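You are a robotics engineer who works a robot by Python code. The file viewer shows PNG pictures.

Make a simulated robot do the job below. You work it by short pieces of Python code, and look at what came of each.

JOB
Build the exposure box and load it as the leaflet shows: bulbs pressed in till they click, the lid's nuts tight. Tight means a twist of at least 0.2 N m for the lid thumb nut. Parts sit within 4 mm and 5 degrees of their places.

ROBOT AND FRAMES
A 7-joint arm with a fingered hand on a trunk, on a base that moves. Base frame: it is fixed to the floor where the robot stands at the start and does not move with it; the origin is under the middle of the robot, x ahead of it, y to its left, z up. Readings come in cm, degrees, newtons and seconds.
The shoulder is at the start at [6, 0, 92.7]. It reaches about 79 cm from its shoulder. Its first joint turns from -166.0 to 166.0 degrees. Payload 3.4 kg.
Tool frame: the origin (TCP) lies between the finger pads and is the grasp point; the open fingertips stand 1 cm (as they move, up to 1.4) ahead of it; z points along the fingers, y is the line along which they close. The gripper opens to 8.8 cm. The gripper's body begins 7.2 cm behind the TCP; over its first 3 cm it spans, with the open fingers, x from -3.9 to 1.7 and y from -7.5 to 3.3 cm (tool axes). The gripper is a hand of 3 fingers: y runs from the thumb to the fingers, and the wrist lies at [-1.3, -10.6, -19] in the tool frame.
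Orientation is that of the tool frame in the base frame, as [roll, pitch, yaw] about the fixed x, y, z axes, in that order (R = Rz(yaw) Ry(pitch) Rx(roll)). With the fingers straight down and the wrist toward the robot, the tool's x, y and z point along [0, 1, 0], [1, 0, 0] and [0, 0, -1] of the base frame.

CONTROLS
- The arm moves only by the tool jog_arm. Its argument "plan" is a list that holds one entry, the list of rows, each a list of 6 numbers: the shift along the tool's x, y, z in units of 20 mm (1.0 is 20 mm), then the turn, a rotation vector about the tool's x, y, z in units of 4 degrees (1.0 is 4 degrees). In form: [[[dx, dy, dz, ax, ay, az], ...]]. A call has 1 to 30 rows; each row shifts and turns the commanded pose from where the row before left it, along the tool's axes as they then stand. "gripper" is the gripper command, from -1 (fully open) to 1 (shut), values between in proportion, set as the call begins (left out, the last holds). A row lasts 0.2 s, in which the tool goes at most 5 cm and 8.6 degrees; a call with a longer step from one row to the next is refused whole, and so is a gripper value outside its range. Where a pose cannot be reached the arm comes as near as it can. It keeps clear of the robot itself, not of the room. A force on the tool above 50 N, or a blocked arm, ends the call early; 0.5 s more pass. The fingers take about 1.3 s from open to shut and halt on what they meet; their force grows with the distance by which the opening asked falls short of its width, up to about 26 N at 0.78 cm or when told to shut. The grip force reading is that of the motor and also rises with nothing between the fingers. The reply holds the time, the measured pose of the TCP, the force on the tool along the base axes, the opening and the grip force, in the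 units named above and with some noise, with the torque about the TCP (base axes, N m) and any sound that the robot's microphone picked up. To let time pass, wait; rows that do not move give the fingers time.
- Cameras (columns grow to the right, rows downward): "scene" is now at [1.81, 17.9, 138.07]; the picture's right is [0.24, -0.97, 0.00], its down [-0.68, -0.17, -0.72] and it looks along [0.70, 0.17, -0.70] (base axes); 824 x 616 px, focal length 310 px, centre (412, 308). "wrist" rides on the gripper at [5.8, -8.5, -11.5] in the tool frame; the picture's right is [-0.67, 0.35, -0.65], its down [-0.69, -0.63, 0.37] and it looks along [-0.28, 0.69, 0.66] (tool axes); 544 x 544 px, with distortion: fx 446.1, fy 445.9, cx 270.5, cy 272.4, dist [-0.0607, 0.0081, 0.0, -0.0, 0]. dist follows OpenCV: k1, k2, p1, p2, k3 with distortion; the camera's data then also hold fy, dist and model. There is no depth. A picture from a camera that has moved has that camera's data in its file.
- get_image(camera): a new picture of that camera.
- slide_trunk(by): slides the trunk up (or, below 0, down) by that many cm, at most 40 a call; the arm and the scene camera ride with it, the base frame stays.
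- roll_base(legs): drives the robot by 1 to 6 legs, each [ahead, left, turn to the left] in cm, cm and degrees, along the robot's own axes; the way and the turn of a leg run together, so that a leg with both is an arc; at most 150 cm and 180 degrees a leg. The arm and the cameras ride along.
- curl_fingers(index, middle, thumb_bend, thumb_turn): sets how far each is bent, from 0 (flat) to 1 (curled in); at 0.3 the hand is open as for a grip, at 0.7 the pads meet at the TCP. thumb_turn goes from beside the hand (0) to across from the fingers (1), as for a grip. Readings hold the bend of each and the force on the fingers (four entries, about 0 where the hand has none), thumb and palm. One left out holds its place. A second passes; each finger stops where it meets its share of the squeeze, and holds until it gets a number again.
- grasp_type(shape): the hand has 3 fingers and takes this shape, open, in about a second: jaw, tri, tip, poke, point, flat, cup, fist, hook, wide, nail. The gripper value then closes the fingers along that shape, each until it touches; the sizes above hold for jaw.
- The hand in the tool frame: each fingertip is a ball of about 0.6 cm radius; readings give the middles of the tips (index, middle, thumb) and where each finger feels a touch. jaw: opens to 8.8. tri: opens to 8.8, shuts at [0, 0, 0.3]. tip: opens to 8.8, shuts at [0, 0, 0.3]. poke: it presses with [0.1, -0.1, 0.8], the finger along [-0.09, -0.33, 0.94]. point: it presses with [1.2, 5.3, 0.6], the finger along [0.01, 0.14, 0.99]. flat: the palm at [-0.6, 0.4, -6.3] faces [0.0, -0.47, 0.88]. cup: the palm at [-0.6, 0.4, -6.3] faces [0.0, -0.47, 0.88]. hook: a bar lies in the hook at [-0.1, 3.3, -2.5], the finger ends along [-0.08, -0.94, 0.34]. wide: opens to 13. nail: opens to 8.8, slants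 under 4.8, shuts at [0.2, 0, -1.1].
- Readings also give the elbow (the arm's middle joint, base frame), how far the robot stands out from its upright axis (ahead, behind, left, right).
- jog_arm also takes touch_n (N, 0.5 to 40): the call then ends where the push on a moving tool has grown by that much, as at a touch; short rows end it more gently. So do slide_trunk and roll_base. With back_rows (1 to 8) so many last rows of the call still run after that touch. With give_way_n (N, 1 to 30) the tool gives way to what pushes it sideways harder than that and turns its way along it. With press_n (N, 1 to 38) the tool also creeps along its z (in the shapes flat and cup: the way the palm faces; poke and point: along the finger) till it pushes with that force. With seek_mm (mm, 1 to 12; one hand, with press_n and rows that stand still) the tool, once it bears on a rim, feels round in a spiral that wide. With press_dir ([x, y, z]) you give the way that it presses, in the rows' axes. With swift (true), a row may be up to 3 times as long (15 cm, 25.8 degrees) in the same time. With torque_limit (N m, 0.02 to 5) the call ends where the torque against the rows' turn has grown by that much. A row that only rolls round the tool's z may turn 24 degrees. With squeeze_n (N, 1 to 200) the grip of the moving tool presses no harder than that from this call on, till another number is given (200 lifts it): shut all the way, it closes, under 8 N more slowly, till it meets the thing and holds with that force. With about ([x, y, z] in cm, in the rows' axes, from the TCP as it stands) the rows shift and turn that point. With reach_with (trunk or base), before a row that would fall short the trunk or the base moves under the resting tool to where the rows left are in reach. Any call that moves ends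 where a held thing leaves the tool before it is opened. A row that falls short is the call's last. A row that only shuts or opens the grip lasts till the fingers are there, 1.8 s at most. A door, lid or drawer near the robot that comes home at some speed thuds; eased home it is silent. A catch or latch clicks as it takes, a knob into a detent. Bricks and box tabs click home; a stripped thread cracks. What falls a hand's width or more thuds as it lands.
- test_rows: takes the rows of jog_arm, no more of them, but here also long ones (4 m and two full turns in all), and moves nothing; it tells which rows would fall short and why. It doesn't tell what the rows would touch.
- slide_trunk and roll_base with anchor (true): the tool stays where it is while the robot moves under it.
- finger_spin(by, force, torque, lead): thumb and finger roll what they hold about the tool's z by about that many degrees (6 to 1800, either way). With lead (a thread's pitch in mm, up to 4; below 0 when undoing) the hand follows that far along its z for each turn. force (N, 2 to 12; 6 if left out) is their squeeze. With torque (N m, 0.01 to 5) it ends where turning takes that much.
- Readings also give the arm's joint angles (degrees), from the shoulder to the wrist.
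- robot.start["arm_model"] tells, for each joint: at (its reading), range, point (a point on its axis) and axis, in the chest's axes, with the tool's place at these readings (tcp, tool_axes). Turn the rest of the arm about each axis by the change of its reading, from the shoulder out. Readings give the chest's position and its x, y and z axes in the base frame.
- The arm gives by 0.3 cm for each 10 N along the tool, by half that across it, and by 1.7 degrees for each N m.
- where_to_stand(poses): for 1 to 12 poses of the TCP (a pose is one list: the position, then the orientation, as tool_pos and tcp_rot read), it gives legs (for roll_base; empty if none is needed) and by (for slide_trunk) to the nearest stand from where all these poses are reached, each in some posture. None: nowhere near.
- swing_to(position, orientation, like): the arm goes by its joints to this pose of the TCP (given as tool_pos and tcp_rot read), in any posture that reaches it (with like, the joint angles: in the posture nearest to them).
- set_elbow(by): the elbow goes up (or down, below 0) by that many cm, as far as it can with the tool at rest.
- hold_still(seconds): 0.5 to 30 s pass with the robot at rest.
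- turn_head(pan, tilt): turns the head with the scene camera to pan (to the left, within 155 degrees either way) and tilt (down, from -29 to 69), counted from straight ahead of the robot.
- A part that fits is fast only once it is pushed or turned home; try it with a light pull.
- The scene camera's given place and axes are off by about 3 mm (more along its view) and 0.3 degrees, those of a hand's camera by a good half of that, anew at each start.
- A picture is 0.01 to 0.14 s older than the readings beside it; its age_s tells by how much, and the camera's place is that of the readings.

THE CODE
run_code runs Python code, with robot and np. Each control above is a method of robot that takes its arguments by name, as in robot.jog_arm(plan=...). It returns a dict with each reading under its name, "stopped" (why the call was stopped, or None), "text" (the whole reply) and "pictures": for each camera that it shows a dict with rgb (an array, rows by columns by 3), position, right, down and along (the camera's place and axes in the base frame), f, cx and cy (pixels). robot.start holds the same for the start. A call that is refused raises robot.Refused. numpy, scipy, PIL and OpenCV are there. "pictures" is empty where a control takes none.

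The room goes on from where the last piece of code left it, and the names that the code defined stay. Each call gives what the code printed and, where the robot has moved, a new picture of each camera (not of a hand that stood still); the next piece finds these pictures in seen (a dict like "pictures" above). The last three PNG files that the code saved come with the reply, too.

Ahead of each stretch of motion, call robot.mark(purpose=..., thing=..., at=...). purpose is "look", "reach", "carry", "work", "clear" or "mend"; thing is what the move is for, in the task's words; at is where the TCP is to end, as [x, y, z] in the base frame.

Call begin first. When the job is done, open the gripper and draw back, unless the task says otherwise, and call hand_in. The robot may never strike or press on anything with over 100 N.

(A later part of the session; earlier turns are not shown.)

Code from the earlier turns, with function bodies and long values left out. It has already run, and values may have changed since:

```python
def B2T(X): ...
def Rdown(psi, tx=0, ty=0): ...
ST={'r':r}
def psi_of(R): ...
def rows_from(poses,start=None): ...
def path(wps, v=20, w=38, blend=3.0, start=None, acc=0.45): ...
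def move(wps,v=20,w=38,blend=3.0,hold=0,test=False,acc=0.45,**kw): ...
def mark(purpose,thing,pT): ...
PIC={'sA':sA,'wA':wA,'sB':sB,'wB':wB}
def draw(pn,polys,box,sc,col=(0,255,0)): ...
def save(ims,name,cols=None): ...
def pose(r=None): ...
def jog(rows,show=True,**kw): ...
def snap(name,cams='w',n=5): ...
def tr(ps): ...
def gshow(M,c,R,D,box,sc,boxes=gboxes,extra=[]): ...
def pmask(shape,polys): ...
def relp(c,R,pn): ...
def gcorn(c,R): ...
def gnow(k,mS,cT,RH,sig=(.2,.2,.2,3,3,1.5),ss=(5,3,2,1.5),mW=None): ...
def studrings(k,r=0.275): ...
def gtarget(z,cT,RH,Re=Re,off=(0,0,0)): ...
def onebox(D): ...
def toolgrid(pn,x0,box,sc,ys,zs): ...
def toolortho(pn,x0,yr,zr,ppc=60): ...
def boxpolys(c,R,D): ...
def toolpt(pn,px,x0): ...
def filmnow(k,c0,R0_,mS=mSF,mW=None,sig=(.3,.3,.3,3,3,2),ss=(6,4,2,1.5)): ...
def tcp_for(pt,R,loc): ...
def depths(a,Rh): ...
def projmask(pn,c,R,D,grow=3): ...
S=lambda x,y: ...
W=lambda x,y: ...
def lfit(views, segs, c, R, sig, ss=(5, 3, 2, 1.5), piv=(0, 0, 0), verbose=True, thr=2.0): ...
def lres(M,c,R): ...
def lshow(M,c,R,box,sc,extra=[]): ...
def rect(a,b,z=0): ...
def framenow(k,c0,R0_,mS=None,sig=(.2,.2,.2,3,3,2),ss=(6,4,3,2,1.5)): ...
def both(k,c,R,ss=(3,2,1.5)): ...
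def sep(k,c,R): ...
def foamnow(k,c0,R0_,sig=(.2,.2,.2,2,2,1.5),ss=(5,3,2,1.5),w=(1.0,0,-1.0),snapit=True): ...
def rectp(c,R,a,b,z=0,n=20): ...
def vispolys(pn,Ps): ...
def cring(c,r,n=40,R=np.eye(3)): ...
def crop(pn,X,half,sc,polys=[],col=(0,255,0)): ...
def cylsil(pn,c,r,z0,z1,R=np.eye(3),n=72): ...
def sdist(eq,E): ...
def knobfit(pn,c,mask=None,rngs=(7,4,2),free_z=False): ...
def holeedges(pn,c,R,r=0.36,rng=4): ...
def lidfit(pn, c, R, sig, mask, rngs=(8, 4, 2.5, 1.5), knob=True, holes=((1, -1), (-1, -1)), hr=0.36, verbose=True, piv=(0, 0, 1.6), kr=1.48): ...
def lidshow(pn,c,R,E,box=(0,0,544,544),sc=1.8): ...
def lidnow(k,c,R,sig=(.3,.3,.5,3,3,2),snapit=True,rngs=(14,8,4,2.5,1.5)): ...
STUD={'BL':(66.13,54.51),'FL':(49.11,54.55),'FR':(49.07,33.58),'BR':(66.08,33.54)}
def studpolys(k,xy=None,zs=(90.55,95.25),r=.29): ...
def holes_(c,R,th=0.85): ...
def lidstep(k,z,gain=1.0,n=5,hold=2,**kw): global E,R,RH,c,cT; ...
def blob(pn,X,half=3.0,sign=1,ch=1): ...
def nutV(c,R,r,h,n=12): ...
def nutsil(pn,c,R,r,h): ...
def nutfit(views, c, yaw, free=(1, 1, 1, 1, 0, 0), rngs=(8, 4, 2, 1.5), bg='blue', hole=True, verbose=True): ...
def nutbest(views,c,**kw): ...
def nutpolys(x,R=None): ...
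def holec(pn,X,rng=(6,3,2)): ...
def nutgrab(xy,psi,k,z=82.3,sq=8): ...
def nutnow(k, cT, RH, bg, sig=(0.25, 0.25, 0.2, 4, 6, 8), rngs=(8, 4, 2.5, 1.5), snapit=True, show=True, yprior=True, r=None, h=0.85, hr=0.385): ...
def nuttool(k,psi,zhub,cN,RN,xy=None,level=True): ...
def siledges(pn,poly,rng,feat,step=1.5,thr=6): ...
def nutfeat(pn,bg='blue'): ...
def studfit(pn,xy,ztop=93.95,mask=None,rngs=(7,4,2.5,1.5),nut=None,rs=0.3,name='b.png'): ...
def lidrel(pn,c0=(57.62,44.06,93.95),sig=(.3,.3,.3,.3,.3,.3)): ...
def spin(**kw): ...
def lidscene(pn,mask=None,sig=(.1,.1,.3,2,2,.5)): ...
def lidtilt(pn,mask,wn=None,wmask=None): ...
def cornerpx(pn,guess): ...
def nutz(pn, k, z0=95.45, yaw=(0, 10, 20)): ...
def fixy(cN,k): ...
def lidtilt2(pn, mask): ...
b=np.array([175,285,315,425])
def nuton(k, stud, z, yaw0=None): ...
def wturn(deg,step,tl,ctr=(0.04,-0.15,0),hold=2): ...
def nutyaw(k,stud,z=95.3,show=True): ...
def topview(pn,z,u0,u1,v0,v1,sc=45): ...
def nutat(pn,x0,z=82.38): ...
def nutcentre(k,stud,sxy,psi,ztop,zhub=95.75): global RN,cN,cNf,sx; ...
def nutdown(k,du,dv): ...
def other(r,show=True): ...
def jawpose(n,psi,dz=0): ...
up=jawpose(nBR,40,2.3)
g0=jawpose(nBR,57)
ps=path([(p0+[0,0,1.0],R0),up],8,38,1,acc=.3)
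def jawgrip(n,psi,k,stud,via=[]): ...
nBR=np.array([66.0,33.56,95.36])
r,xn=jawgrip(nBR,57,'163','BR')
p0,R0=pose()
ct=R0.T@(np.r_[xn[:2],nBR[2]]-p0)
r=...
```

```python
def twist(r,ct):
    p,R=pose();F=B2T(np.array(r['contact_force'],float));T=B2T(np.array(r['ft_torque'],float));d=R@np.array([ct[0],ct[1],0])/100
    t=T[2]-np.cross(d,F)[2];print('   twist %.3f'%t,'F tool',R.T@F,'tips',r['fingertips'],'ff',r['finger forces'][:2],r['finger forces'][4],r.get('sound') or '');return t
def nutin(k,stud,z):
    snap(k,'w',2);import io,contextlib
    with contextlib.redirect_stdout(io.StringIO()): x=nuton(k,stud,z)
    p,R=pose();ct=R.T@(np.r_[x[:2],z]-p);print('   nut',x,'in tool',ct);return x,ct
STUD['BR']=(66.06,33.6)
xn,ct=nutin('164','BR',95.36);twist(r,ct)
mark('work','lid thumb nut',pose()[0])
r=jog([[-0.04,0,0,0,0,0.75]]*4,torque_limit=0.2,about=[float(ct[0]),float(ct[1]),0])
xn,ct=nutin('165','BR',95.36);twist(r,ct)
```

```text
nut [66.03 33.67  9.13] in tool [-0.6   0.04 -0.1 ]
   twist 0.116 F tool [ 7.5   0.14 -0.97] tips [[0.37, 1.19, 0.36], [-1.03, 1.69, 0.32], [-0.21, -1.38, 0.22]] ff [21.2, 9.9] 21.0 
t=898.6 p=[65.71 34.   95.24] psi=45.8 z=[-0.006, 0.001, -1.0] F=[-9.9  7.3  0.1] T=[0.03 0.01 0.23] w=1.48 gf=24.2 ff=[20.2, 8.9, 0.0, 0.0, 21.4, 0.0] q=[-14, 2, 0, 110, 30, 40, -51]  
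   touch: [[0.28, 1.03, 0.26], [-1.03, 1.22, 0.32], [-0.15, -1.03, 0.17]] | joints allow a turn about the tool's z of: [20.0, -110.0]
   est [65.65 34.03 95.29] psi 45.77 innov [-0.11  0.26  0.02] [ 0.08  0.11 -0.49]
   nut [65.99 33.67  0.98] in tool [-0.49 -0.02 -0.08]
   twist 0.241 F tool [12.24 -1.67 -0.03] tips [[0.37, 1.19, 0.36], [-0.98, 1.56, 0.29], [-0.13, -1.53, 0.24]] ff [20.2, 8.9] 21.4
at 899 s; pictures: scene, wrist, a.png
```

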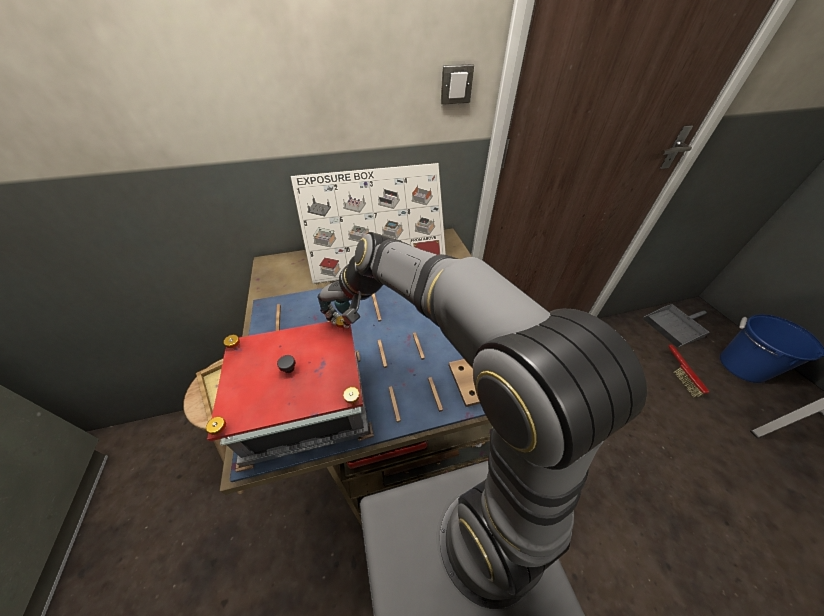

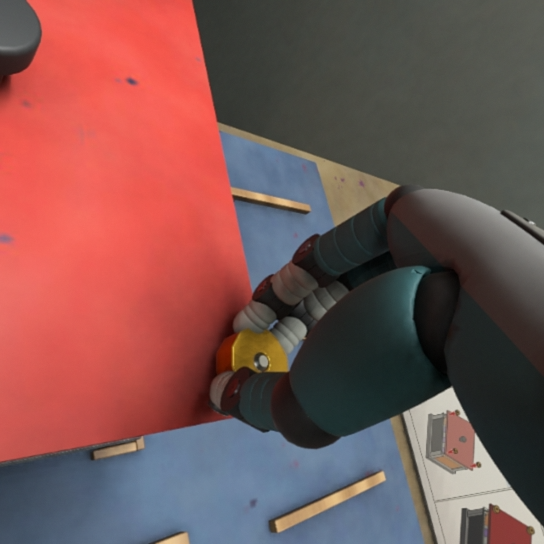

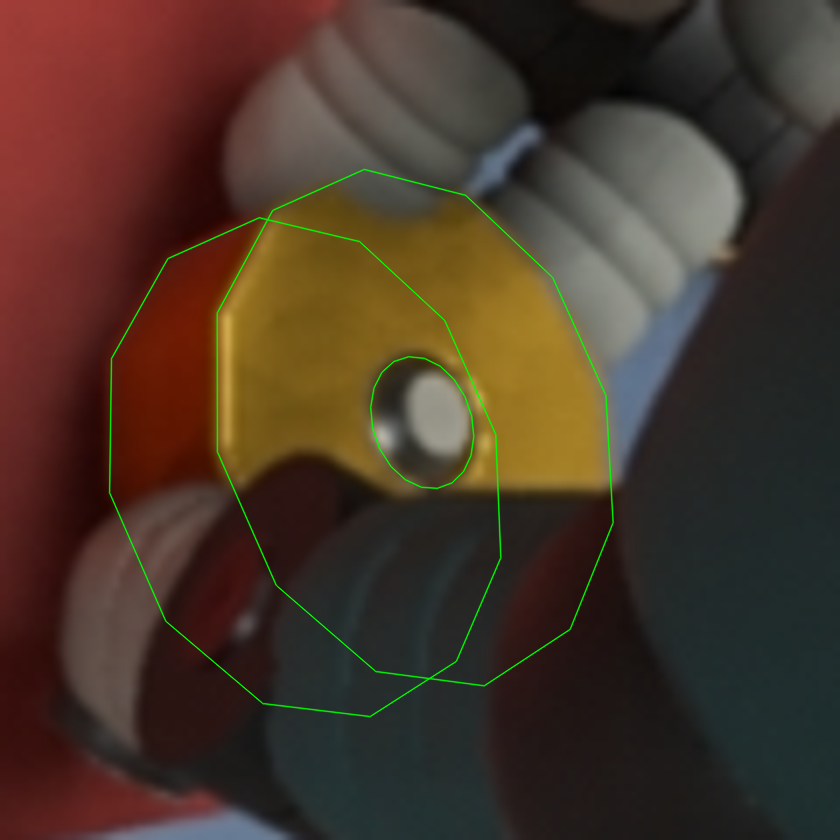

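```python
r=jog([[0.08,0,0,0,0,0.375]]*4,torque_limit=0.14,about=[float(ct[0]),float(ct[1]),0])
xn,ct=nutin('166','BR',95.36);twist(r,ct)
```

```text
t=899.8 p=[65.63 34.16 95.18] psi=39.6 z=[-0.004, 0.002, -1.0] F=[-4.3  1.8 -0.4] T=[ 0.05 -0.03  0.18] w=1.48 gf=23.7 ff=[16.5, 10.2, 0.0, 0.0, 22.8, 0.0] q=[-15, 1, 1, 112, 25, 36, -40]  
   touch: [[0.18, 0.79, 0.14], [-1.02, 1.24, 0.4], [-0.28, -1.23, 0.2]] | joints allow a turn about the tool's z of: [10.0, -120.0]
   est [65.66 34.1  95.27] psi 39.60 innov [ 0.45 -0.39 -0.02] [-0.14 -0.08  0.16]
   nut [66.08 33.57  0.74] in tool [-0.67 -0.01 -0.09]
   twist 0.195 F tool [ 4.1  -2.17  0.42] tips [[0.39, 1.08, 0.24], [-0.98, 1.45, 0.46], [-0.25, -1.52, 0.29]] ff [16.5, 10.2] 22.8
at 900 s; pictures: scene, wrist, a.png
```

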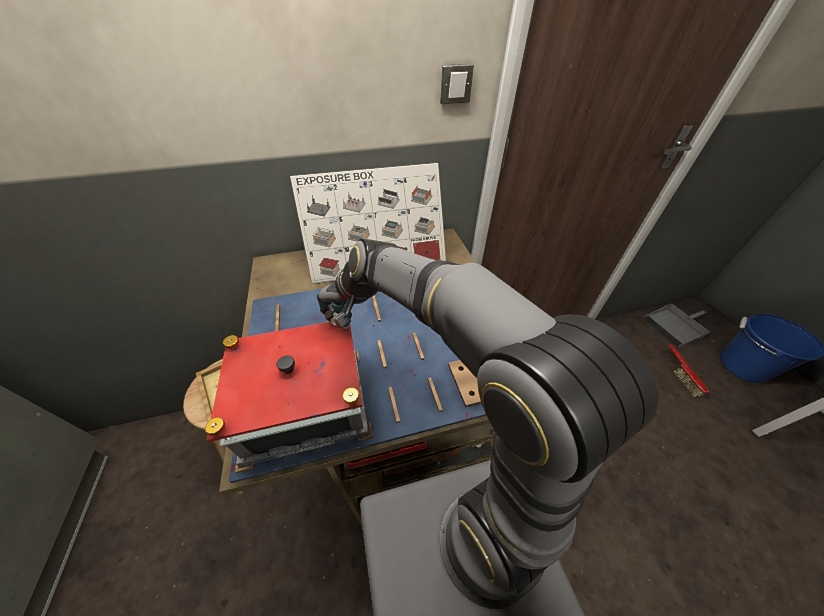

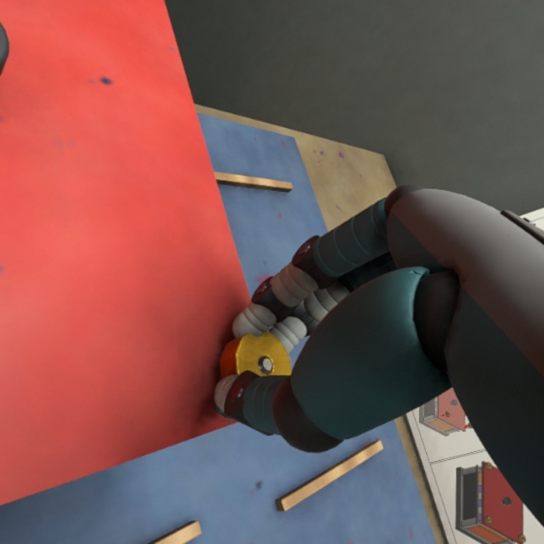

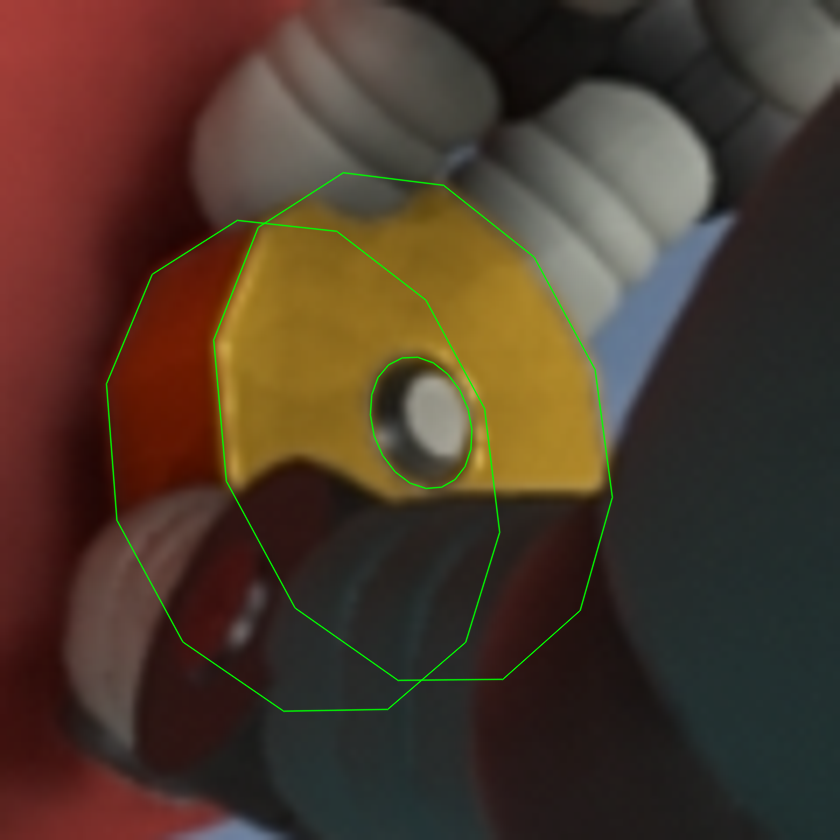

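```python
def turnto(k0,stud,z,target=0.30,maxn=6,step=2.0,nrow=4):
    global r,xn,ct
    t=twist(r,ct)
    for i in range(maxn):
        if t>=target: break
        r=jog([[0,0,0,0,0,step/4]]*nrow,torque_limit=float(np.clip(target-t+0.02,0.05,0.22)),about=[float(ct[0]),float(ct[1]),0])
        xn,ct=nutin(k0+'_%d'%i,stud,z);t=twist(r,ct);F=pose()[1].T@B2T(np.array(r['contact_force'],float))
        if (r['stopped'] and 'torque' not in r['stopped']) or np.linalg.norm(F)>11 or r['grip_width']<1.1: print('halt');break
    return t
t=turnto('167','BR',95.36,maxn=3)
```

```text
twist 0.195 F tool [ 4.1  -2.17  0.42] tips [[0.39, 1.08, 0.24], [-0.98, 1.45, 0.46], [-0.25, -1.52, 0.29]] ff [16.5, 10.2] 22.8 
t=900.9 p=[65.8  34.14 95.33] psi=31.5 z=[-0.002, 0.007, -1.0] F=[-3.6 -0.3 -0.3] T=[ 0.01 -0.01  0.2 ] w=1.40 gf=23.8 ff=[12.9, 10.4, 0.1, 0.1, 22.9, 0.0] q=[-16, -1, 2, 113, 16, 32, -24]  
   touch: [[0.4, 0.72, 0.17], [-0.99, 1.35, 0.41], [-0.2, -1.14, 0.17]] | joints allow a turn about the tool's z of: [0.0, -130.0]
   est [65.76 34.14 95.35] psi 31.50 innov [0.1  0.04 0.07] [-0.2   0.19  0.1 ]
   nut [66.15 33.62 25.35] in tool [-0.65  0.06 -0.02]
   twist 0.220 F tool [ 1.64 -3.21  0.31] tips [[0.62, 0.91, 0.18], [-0.99, 1.53, 0.35], [-0.2, -1.51, 0.19]] ff [12.9, 10.4] 22.9 
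t=902.3 p=[66.06 34.77 95.24] psi=23.5 z=[0.001, 0.006, -1.0] F=[ 4.9 13.1  0.1] T=[0.03 0.03 0.1 ] w=0.75 gf=23.9 ff=[0.0, 7.8, 0.0, 0.1, 0.0, 0.1] q=[-17, -1, 4, 114, 4, 30, -5]  
   touch: [-, [-1.0, 0.68, 0.29], -] | joints allow a turn about the tool's z of: [0.0, -130.0]
   est [66.1  34.76 95.25] psi 23.49 innov [ 0.34  0.62 -0.1 ] [-0.18 -0.09  0.02]
   nut [66.02 33.57 24.1 ] in tool [-1.05 -0.55 -0.12]
   twist 0.053 F tool [10.05  9.69 -0.01] tips [[0.12, 0.48, 0.1], [-0.95, 0.98, 0.23], [0.66, 0.28, -0.29]] ff [0.0, 7.8] 0.0 
halt
at 902 s; pictures: scene, wrist, a.png
```

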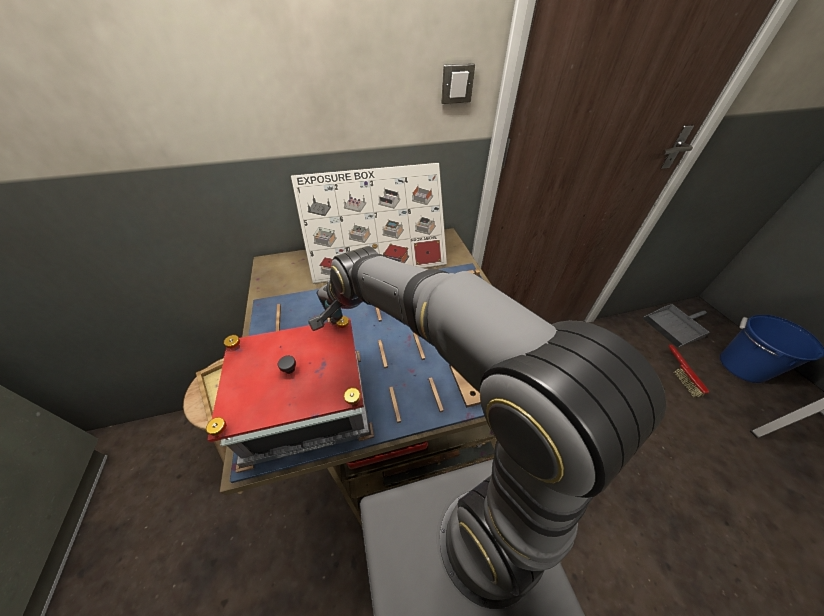

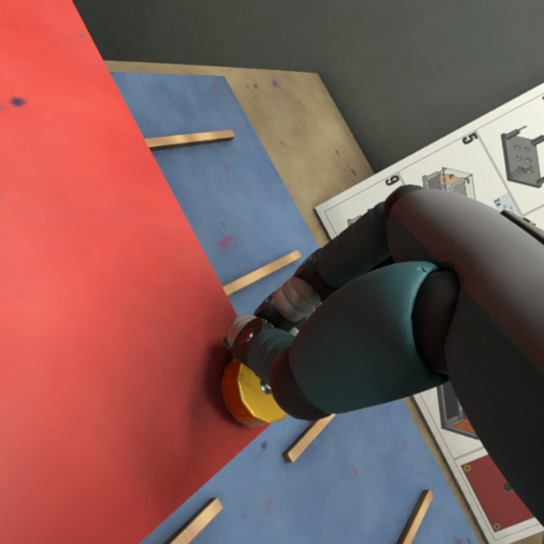

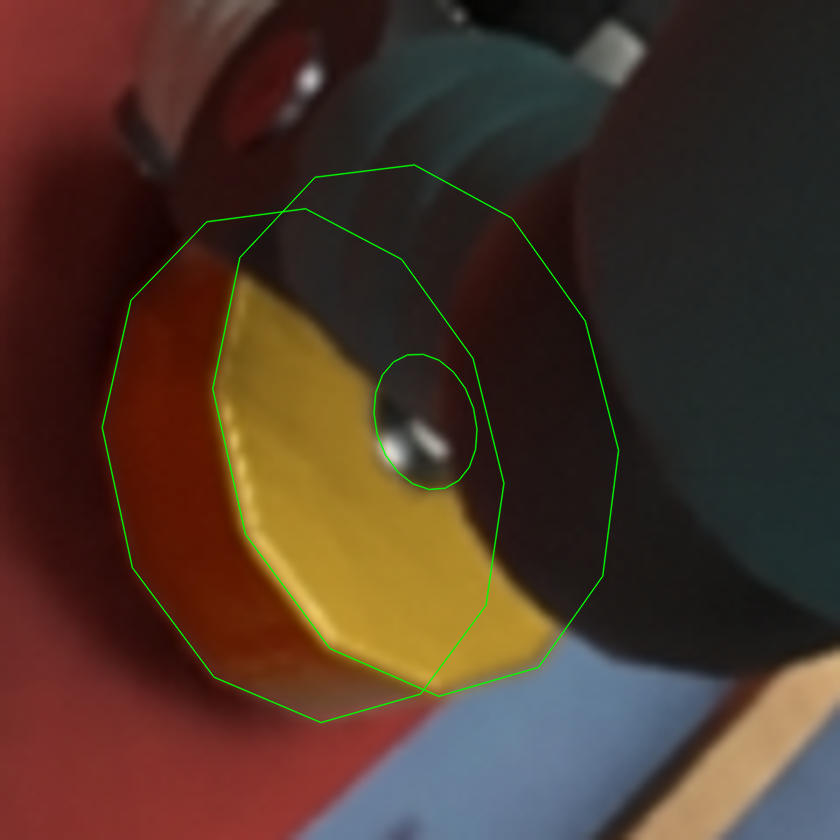

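```python
p0,R0=pose();F=B2T(np.array(r['contact_force'],float));d=F/np.linalg.norm(F);d[2]=0;print(F)
mark('mend','lid thumb nut',p0+d*.9+[0,0,2.2])
r=jog(rows_from([(p0+d*.45,R0),(p0+d*.85+[0,0,.1],R0),(p0+d*1.0+[0,0,.7],R0),(p0+d*.9+[0,0,1.5],R0),(p0+d*.6+[0,0,2.2],R0)]))
r=robot.grasp_type(shape='tip');other(r);print(r['fingertips'])
xn,ct=nutin('168','BR',95.36)
for i in range(4):
    g=robot.get_image(camera='wrist');print({k:g[k] for k in g if k in('ft_torque','contact_force','time','fingertips')})
snap('168','s',3);save([crop(k,(57,44,90),85,5.5) for k in ('s144','s168')],'b.png',2)
```

```text
[ 4.88 13.08  0.1 ]
t=903.5 p=[66.59 35.04 95.75] psi=23.3 z=[0.006, 0.008, -1.0] F=[5.5 6.3 5.9] T=[-0.03 -0.06  0.07] w=0.28 gf=19.6 ff=[0.0, 9.8, 0.0, 0.0, 0.1, 0.1] q=[-17, 0, 4, 112, 2, 31, -3] 
   STOP: stopped in row 4: the held thing left the tool; the commanded pose is now the measured one 
   touch: [-, [-1.03, 0.15, 0.43], -] | joints allow a turn about the tool's z of: [0.0, -130.0] | stopped in row 4: the held thing left the tool; the commanded pose is now the measured one
   est [66.58 35.11 95.77] psi 23.29 innov [ 0.27 -0.21 -1.67] [-0.3  -0.07  0.19]
t=904.4 p=[66.31 34.71 95.44] psi=23.0 z=[-0.0, 0.006, -1.0] F=[ 0.2 -0.6 -0.3] T=[-0.   -0.01 -0.01] w=7.77 gf=0.1 ff=[0.1, 0.0, 0.0, 0.0, 0.1, 0.0] q=[-17, 0, 4, 112, 2, 31, -3]  
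[[0.15, 4.73, 0.34], [-0.82, -0.38, -3.76], [0.12, -4.46, 0.35]]
   nut [65.95 33.41 24.53] in tool [-1.05 -0.81  0.07]
{}
{}
{}
{}
at 905 s; pictures: scene, wrist, a.png, b.png
```

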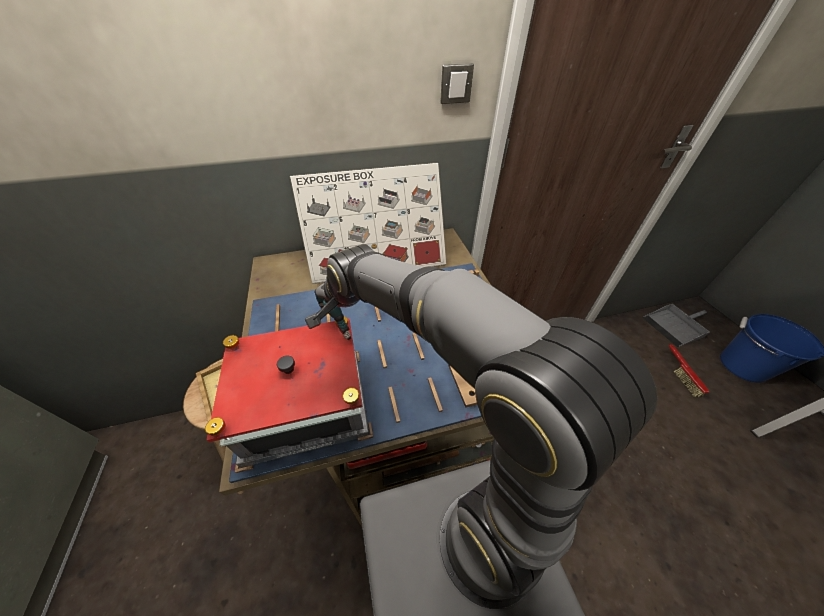

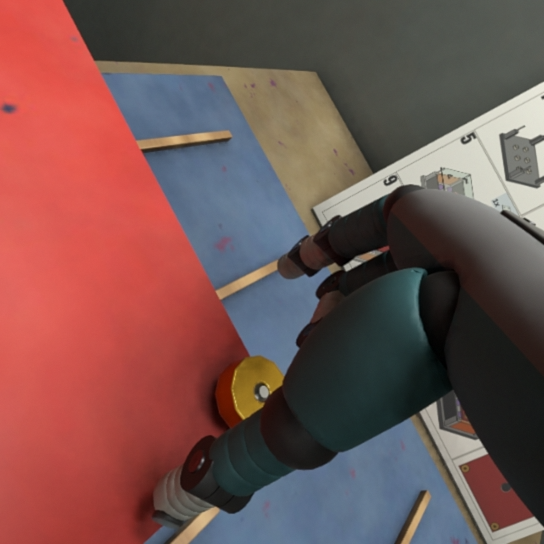

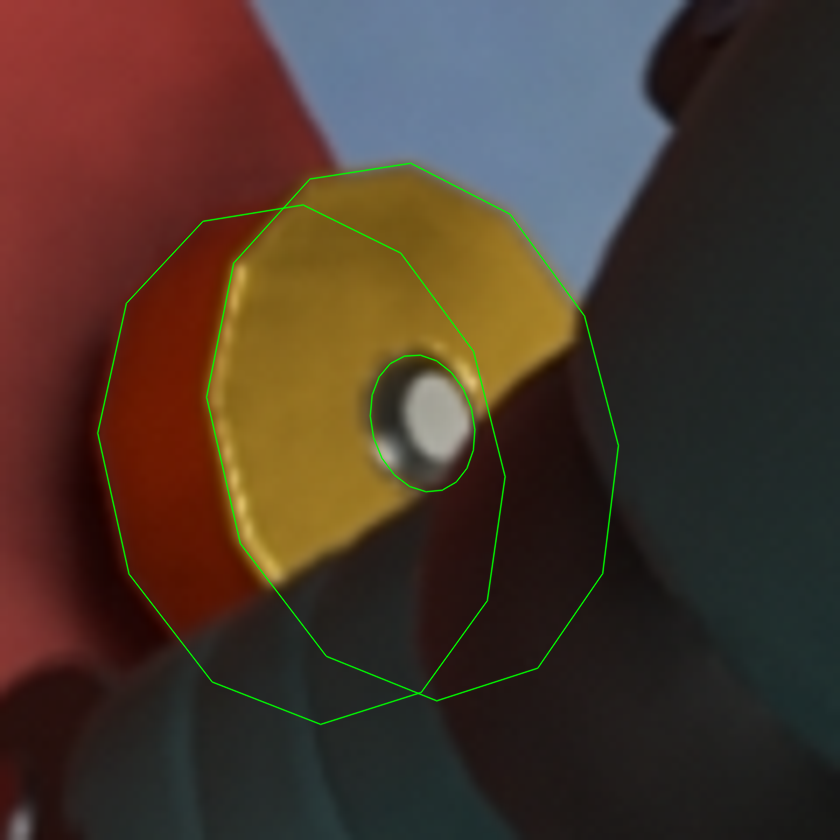

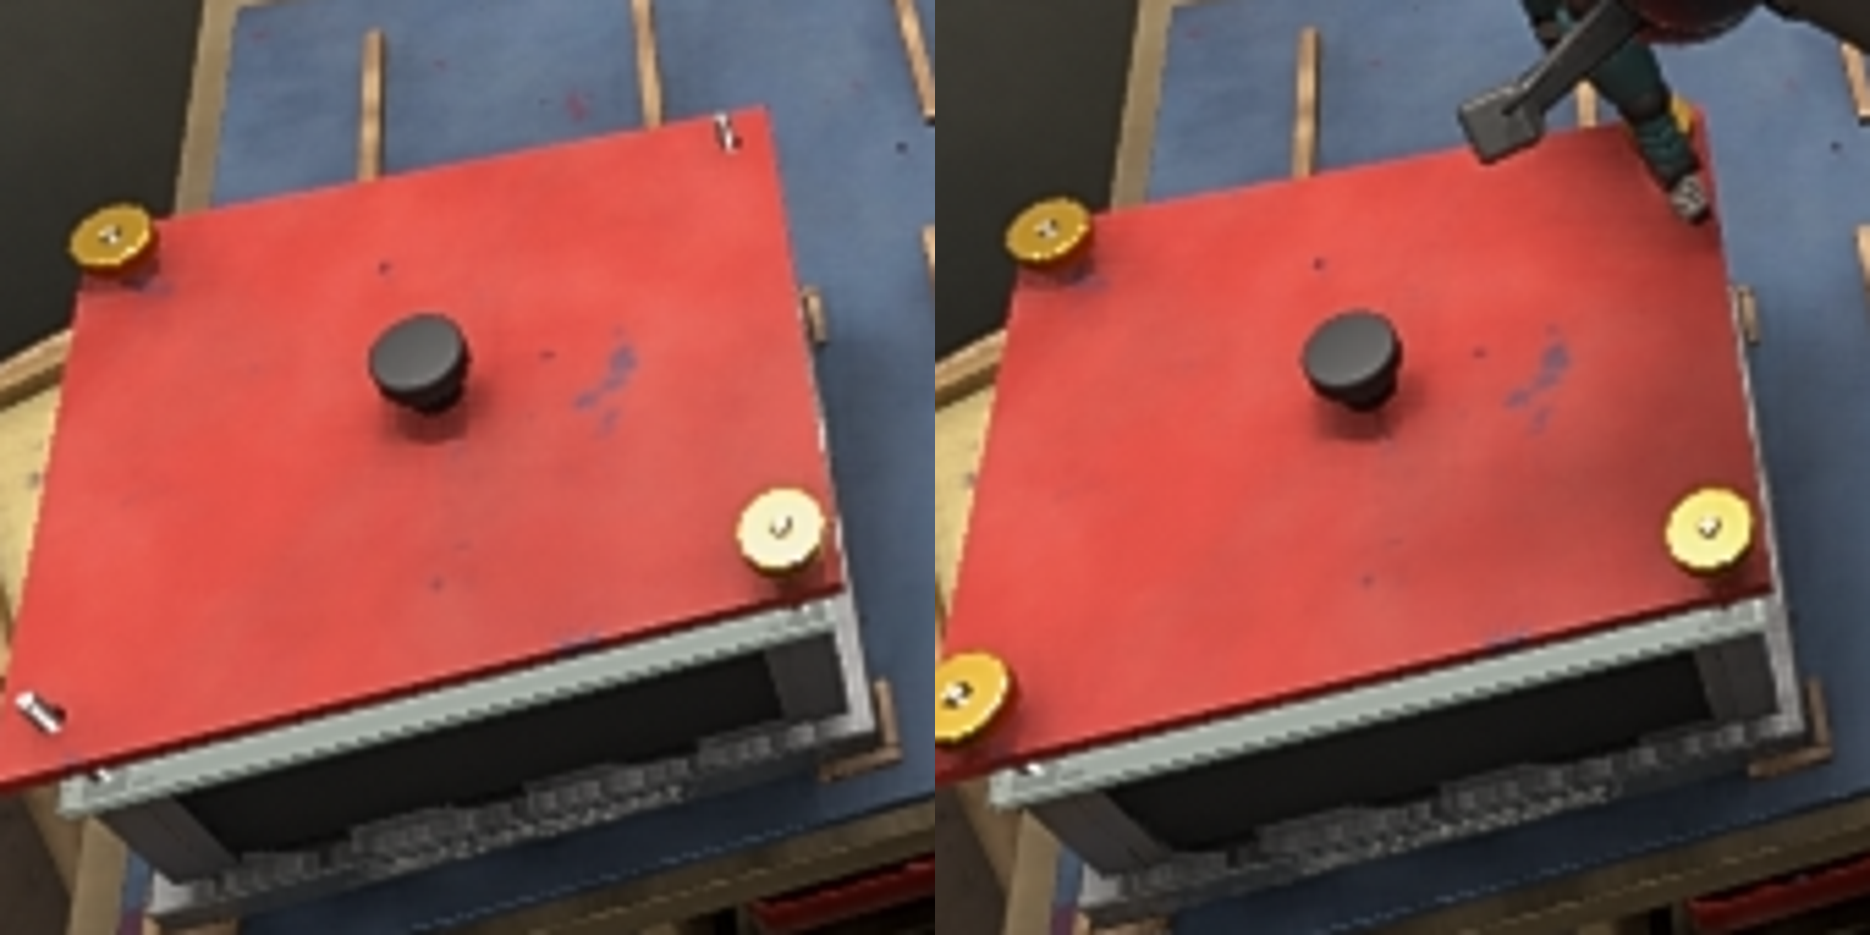

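```python
snap('169','ws',3)
from PIL import Image
Image.fromarray(PIC['w169']['rgb'].astype(np.uint8)).save('w.png')
Image.fromarray(PIC['s169']['rgb'].astype(np.uint8)).save('s.png')
x,im=nutyaw('169','BR',95.36)
Image.fromarray(im).save('n.png')
print(pose()[0],psi_of(pose()[1]));print(ST['r']['text'])
```

```text
nut [65.95 33.37 24.01] 0.17 in tool [-1.09 -0.83  0.07]
[66.28 34.69 95.43] 23.065137609998022
time: 904.4
tool_pos: [54.98, 50.79, 95.44]
tcp_rot: [179.9, -0.3, 128.1]
contact_force: [0.3, -0.5, -0.3]
ft_torque: [0.0, -0.01, -0.01]
grip_width: 7.77
gripper_force: 0.1
shape: tip
bend: [0.33, 0.91, 0.34, 0.98]
finger forces: [0.1, 0.0, 0.0, 0.0, 0.1, 0.0]
fingertips: [[0.15, 4.73, 0.34], [-0.82, -0.38, -3.76], [0.12, -4.46, 0.35]]
joint angles: [-17.3, 0.2, 4.3, 112.2, 2.3, 30.6, -3.1]
elbow: [23.37, 25.43, 123.04]
trunk travel left (down, up): [-44.3, 14.7]
robot x, y, heading: [14.66, 21.45, 14.9]
stands out: [51.5, 27.4, 27.8, 26.6]
chest position: [14.81, 21.63, 96.98]
chest axes: [[0.9657, 0.2597, 0.0004], [-0.2597, 0.9657, -0.0007], [-0.0006, 0.0005, 1.0]]
head pan, tilt: [-15.0, 46.0]
at 908 s; pictures: s.png, a.png, n.png
```

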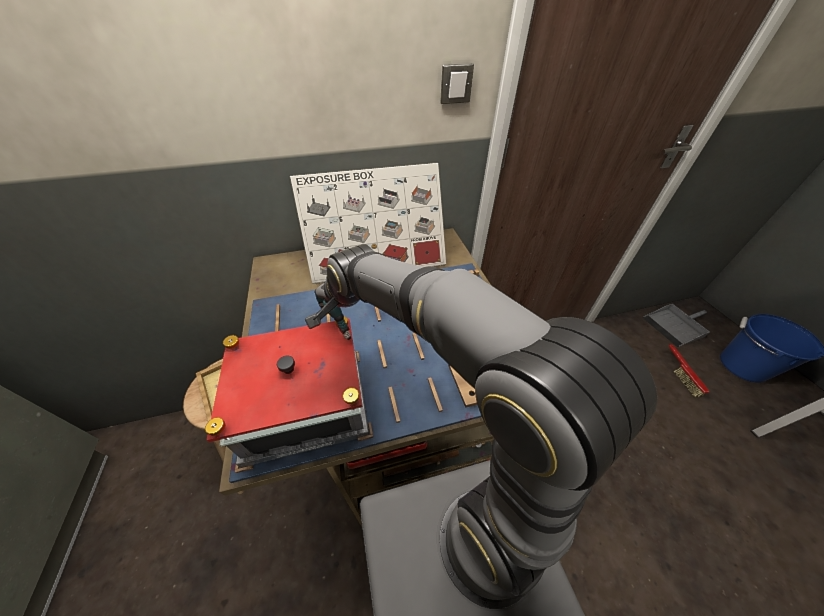

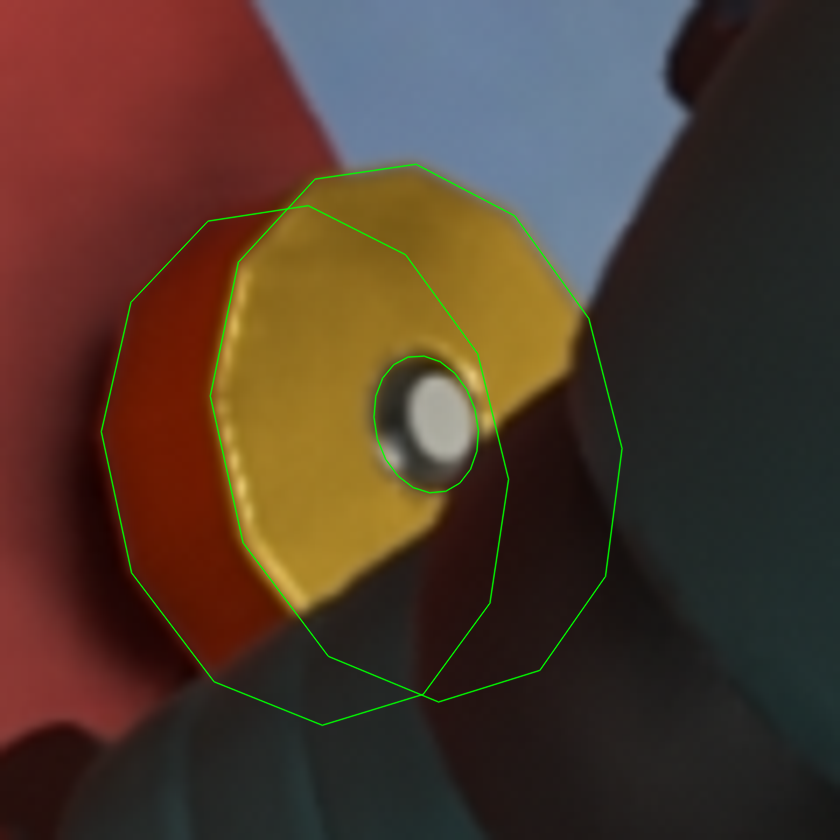

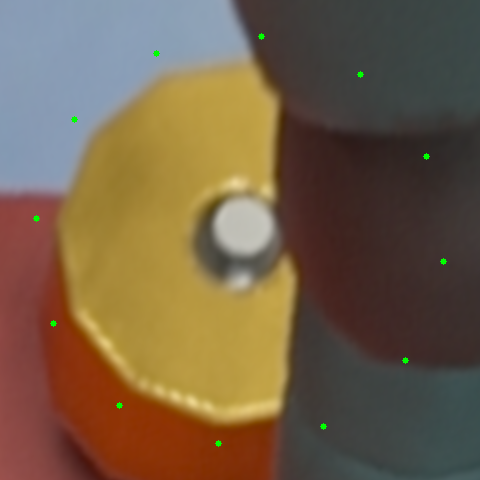

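```python
def tippose(xy,psi,z=95.22,off=(-0.15,-0.12)):
    R=Rdown(psi);p=np.r_[xy[:2],z]-R@np.array([off[0],off[1],0]);return p,R
g=tippose((65.97,33.40),40)
print(g[0],tr([g,tippose((65.97,33.40),15)]))
mark('reach','lid thumb nut',g[0])
r=move([g],v=4,w=25,hold=1,gripper=-0.2)
xn,ct=nutin('170','BR',95.36);print(r['grip_width'],r['fingertips'],r['contact_force'])
```

```text
[65.97 33.59 95.22] every row is in reach
t=911.2 p=[66.05 33.82 95.14] psi=39.8 z=[0.004, -0.002, -1.0] F=[-0.2  0.5 -0.8] T=[-0.   -0.01 -0.03] w=5.39 gf=0.1 ff=[0.0, 0.1, 0.1, 0.1, 0.0, 0.0] q=[-14, 1, 2, 112, 25, 36, -41]  
   joints allow a turn about the tool's z of: [10.0, -120.0]
   est [66.01 33.71 95.19] psi 39.93 innov [ 0.09  0.24 -0.07] [-0.06 -0.2   0.14]
   nut [65.97 33.39 25.49] in tool [-0.22 -0.24 -0.17]
5.39 [[0.04, 3.19, 0.31], [-0.73, -0.26, -3.94], [-0.09, -3.26, 0.33]] [-0.3, 0.4, -0.8]
at 911 s; pictures: scene, wrist, a.png
```

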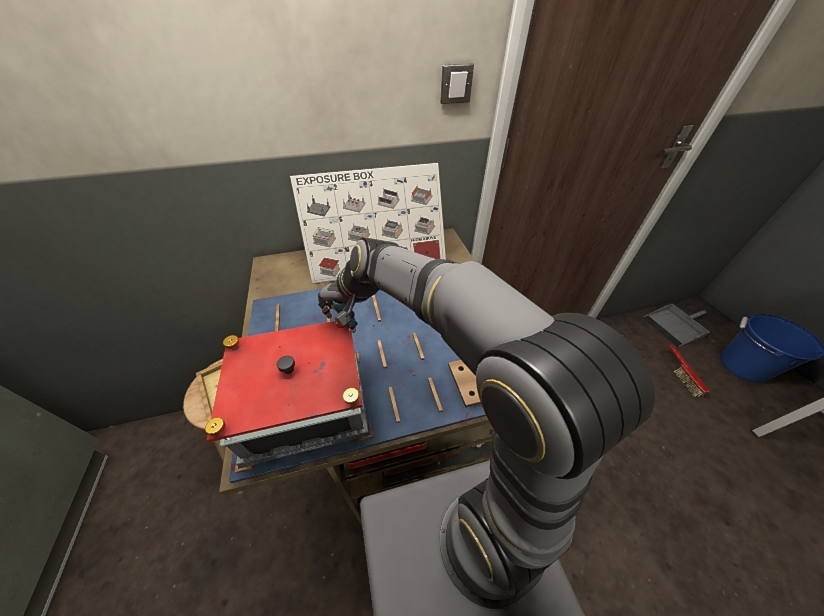

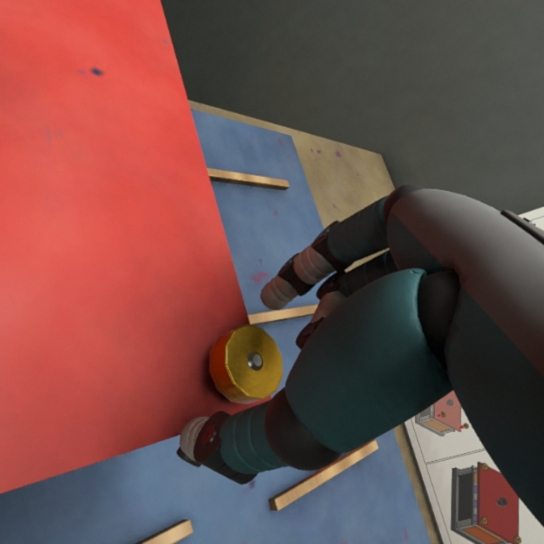

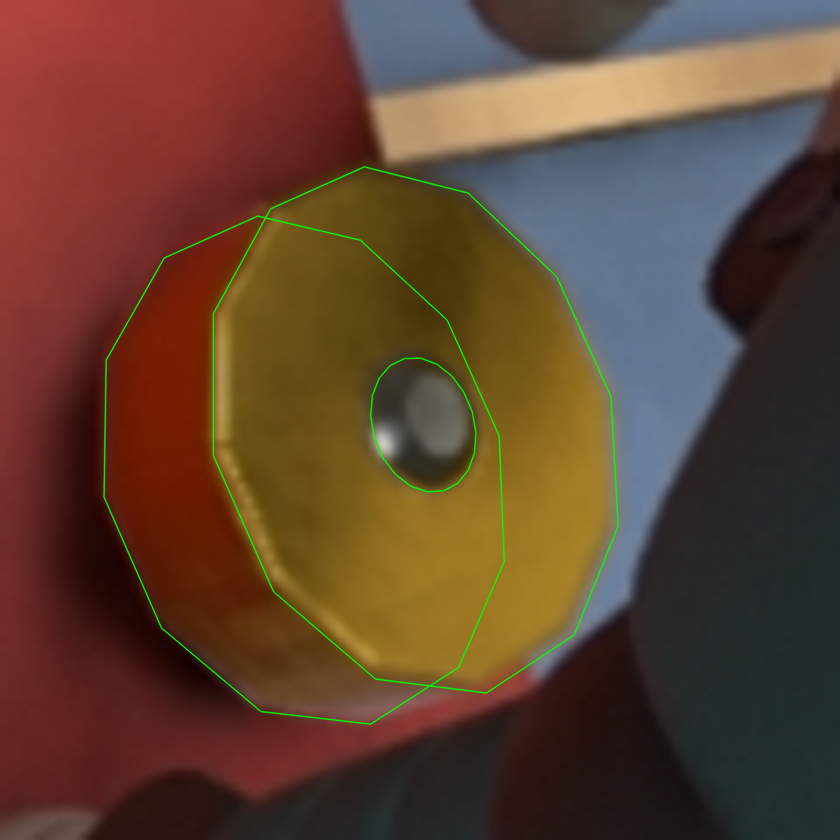

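```python
mark('work','lid thumb nut',g[0])
r=jog([[-0.02,-0.04,-0.01,0,0,0]]+[[0]*6]*6,gripper=1,squeeze_n=24)
xn,ct=nutin('171','BR',95.36);twist(r,ct)
```

```text
t=914.1 p=[65.85 33.99 95.17] psi=40.3 z=[-0.0, -0.0, -1.0] F=[-5.  5.  0.] T=[0.02 0.04 0.16] w=1.58 gf=24.3 ff=[23.5, 0.0, 0.0, 0.0, 20.8, 0.0] q=[-14, 1, 2, 112, 26, 36, -42]  
   mean force: [-5.29, 3.99, -0.19] | touch: [[0.01, 1.0, 0.32], -, [-0.02, -1.2, 0.18]] | joints allow a turn about the tool's z of: [10.0, -120.0]
   est [65.82 34.04 95.18] psi 40.29 innov [-0.16  0.41 -0.03] [ 0.06  0.08 -0.36]
   nut [66.07 33.52 24.12] in tool [-0.56 -0.14 -0.18]
   twist 0.173 F tool [ 7.01 -0.58 -0.  ] tips [[0.1, 1.06, 0.25], [-0.69, -0.15, -4.95], [-0.06, -1.53, 0.2]] ff [23.5, 0.0] 20.8
at 914 s; pictures: scene, wrist, a.png
```

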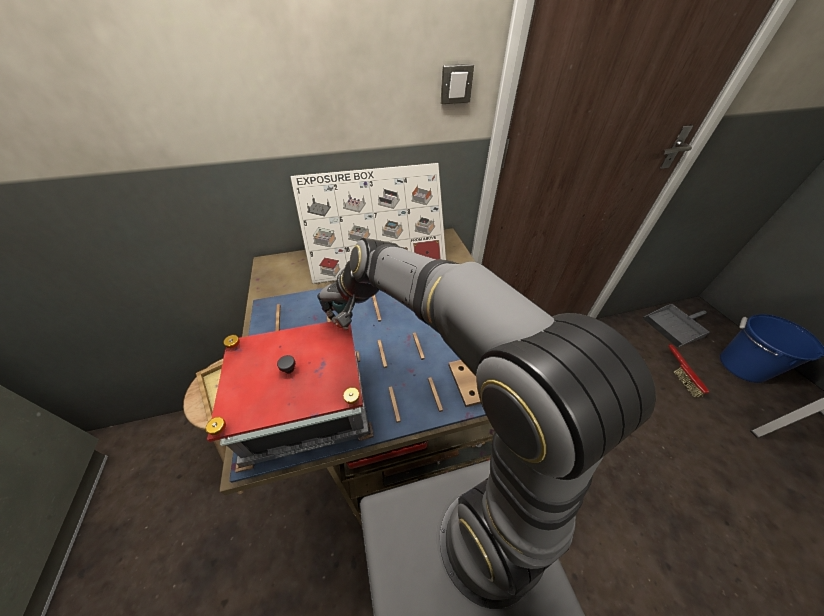

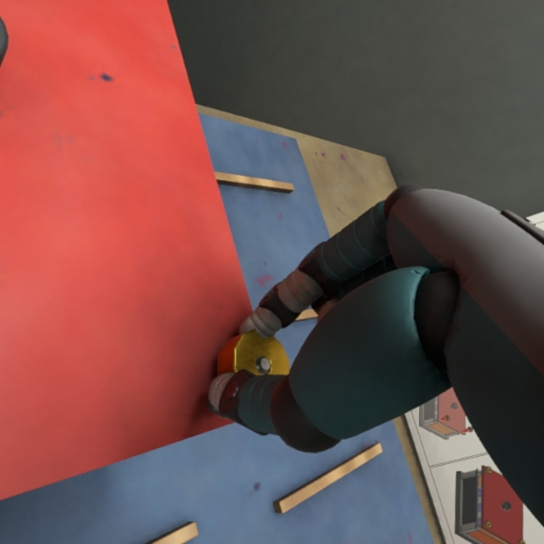

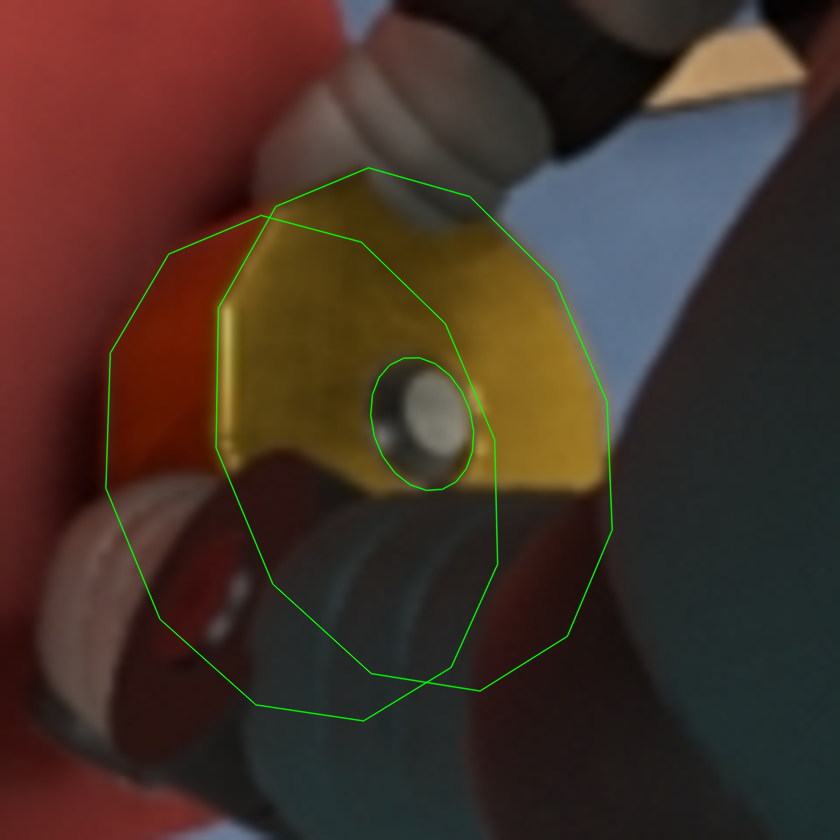

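```python
r=jog([[-0.04,0,0,0,0,0]]*2+[[0]*6]*3,gripper=1,squeeze_n=4)
xn,ct=nutin('172','BR',95.36);twist(r,ct)
```

```text
t=915.7 p=[65.98 33.65 95.07] psi=39.9 z=[0.001, -0.001, -1.0] F=[-1.7  0.1 -1.3] T=[ 0.04 -0.    0.01] w=1.91 gf=2.8 ff=[2.4, 0.0, 0.0, 0.0, 3.4, 0.0] q=[-14, 1, 2, 112, 26, 36, -42]  
   mean force: [-4.1, 2.43, 0.05] | touch: [[-0.04, 1.2, 0.32], -, [0.22, -1.24, 0.2]] | joints allow a turn about the tool's z of: [10.0, -120.0]
   est [65.97 33.8  95.18] psi 40.11 innov [ 0.1  -0.23  0.  ] [-0.03 -0.07  0.35]
   nut [65.95 33.6  23.37] in tool [-0.14 -0.14 -0.18]
   twist 0.013 F tool [ 1.17 -1.3   1.3 ] tips [[-0.03, 1.28, 0.39], [-0.76, -0.2, -4.73], [0.29, -1.68, 0.17]] ff [2.4, 0.0] 3.4
at 916 s; pictures: scene, wrist, a.png
```

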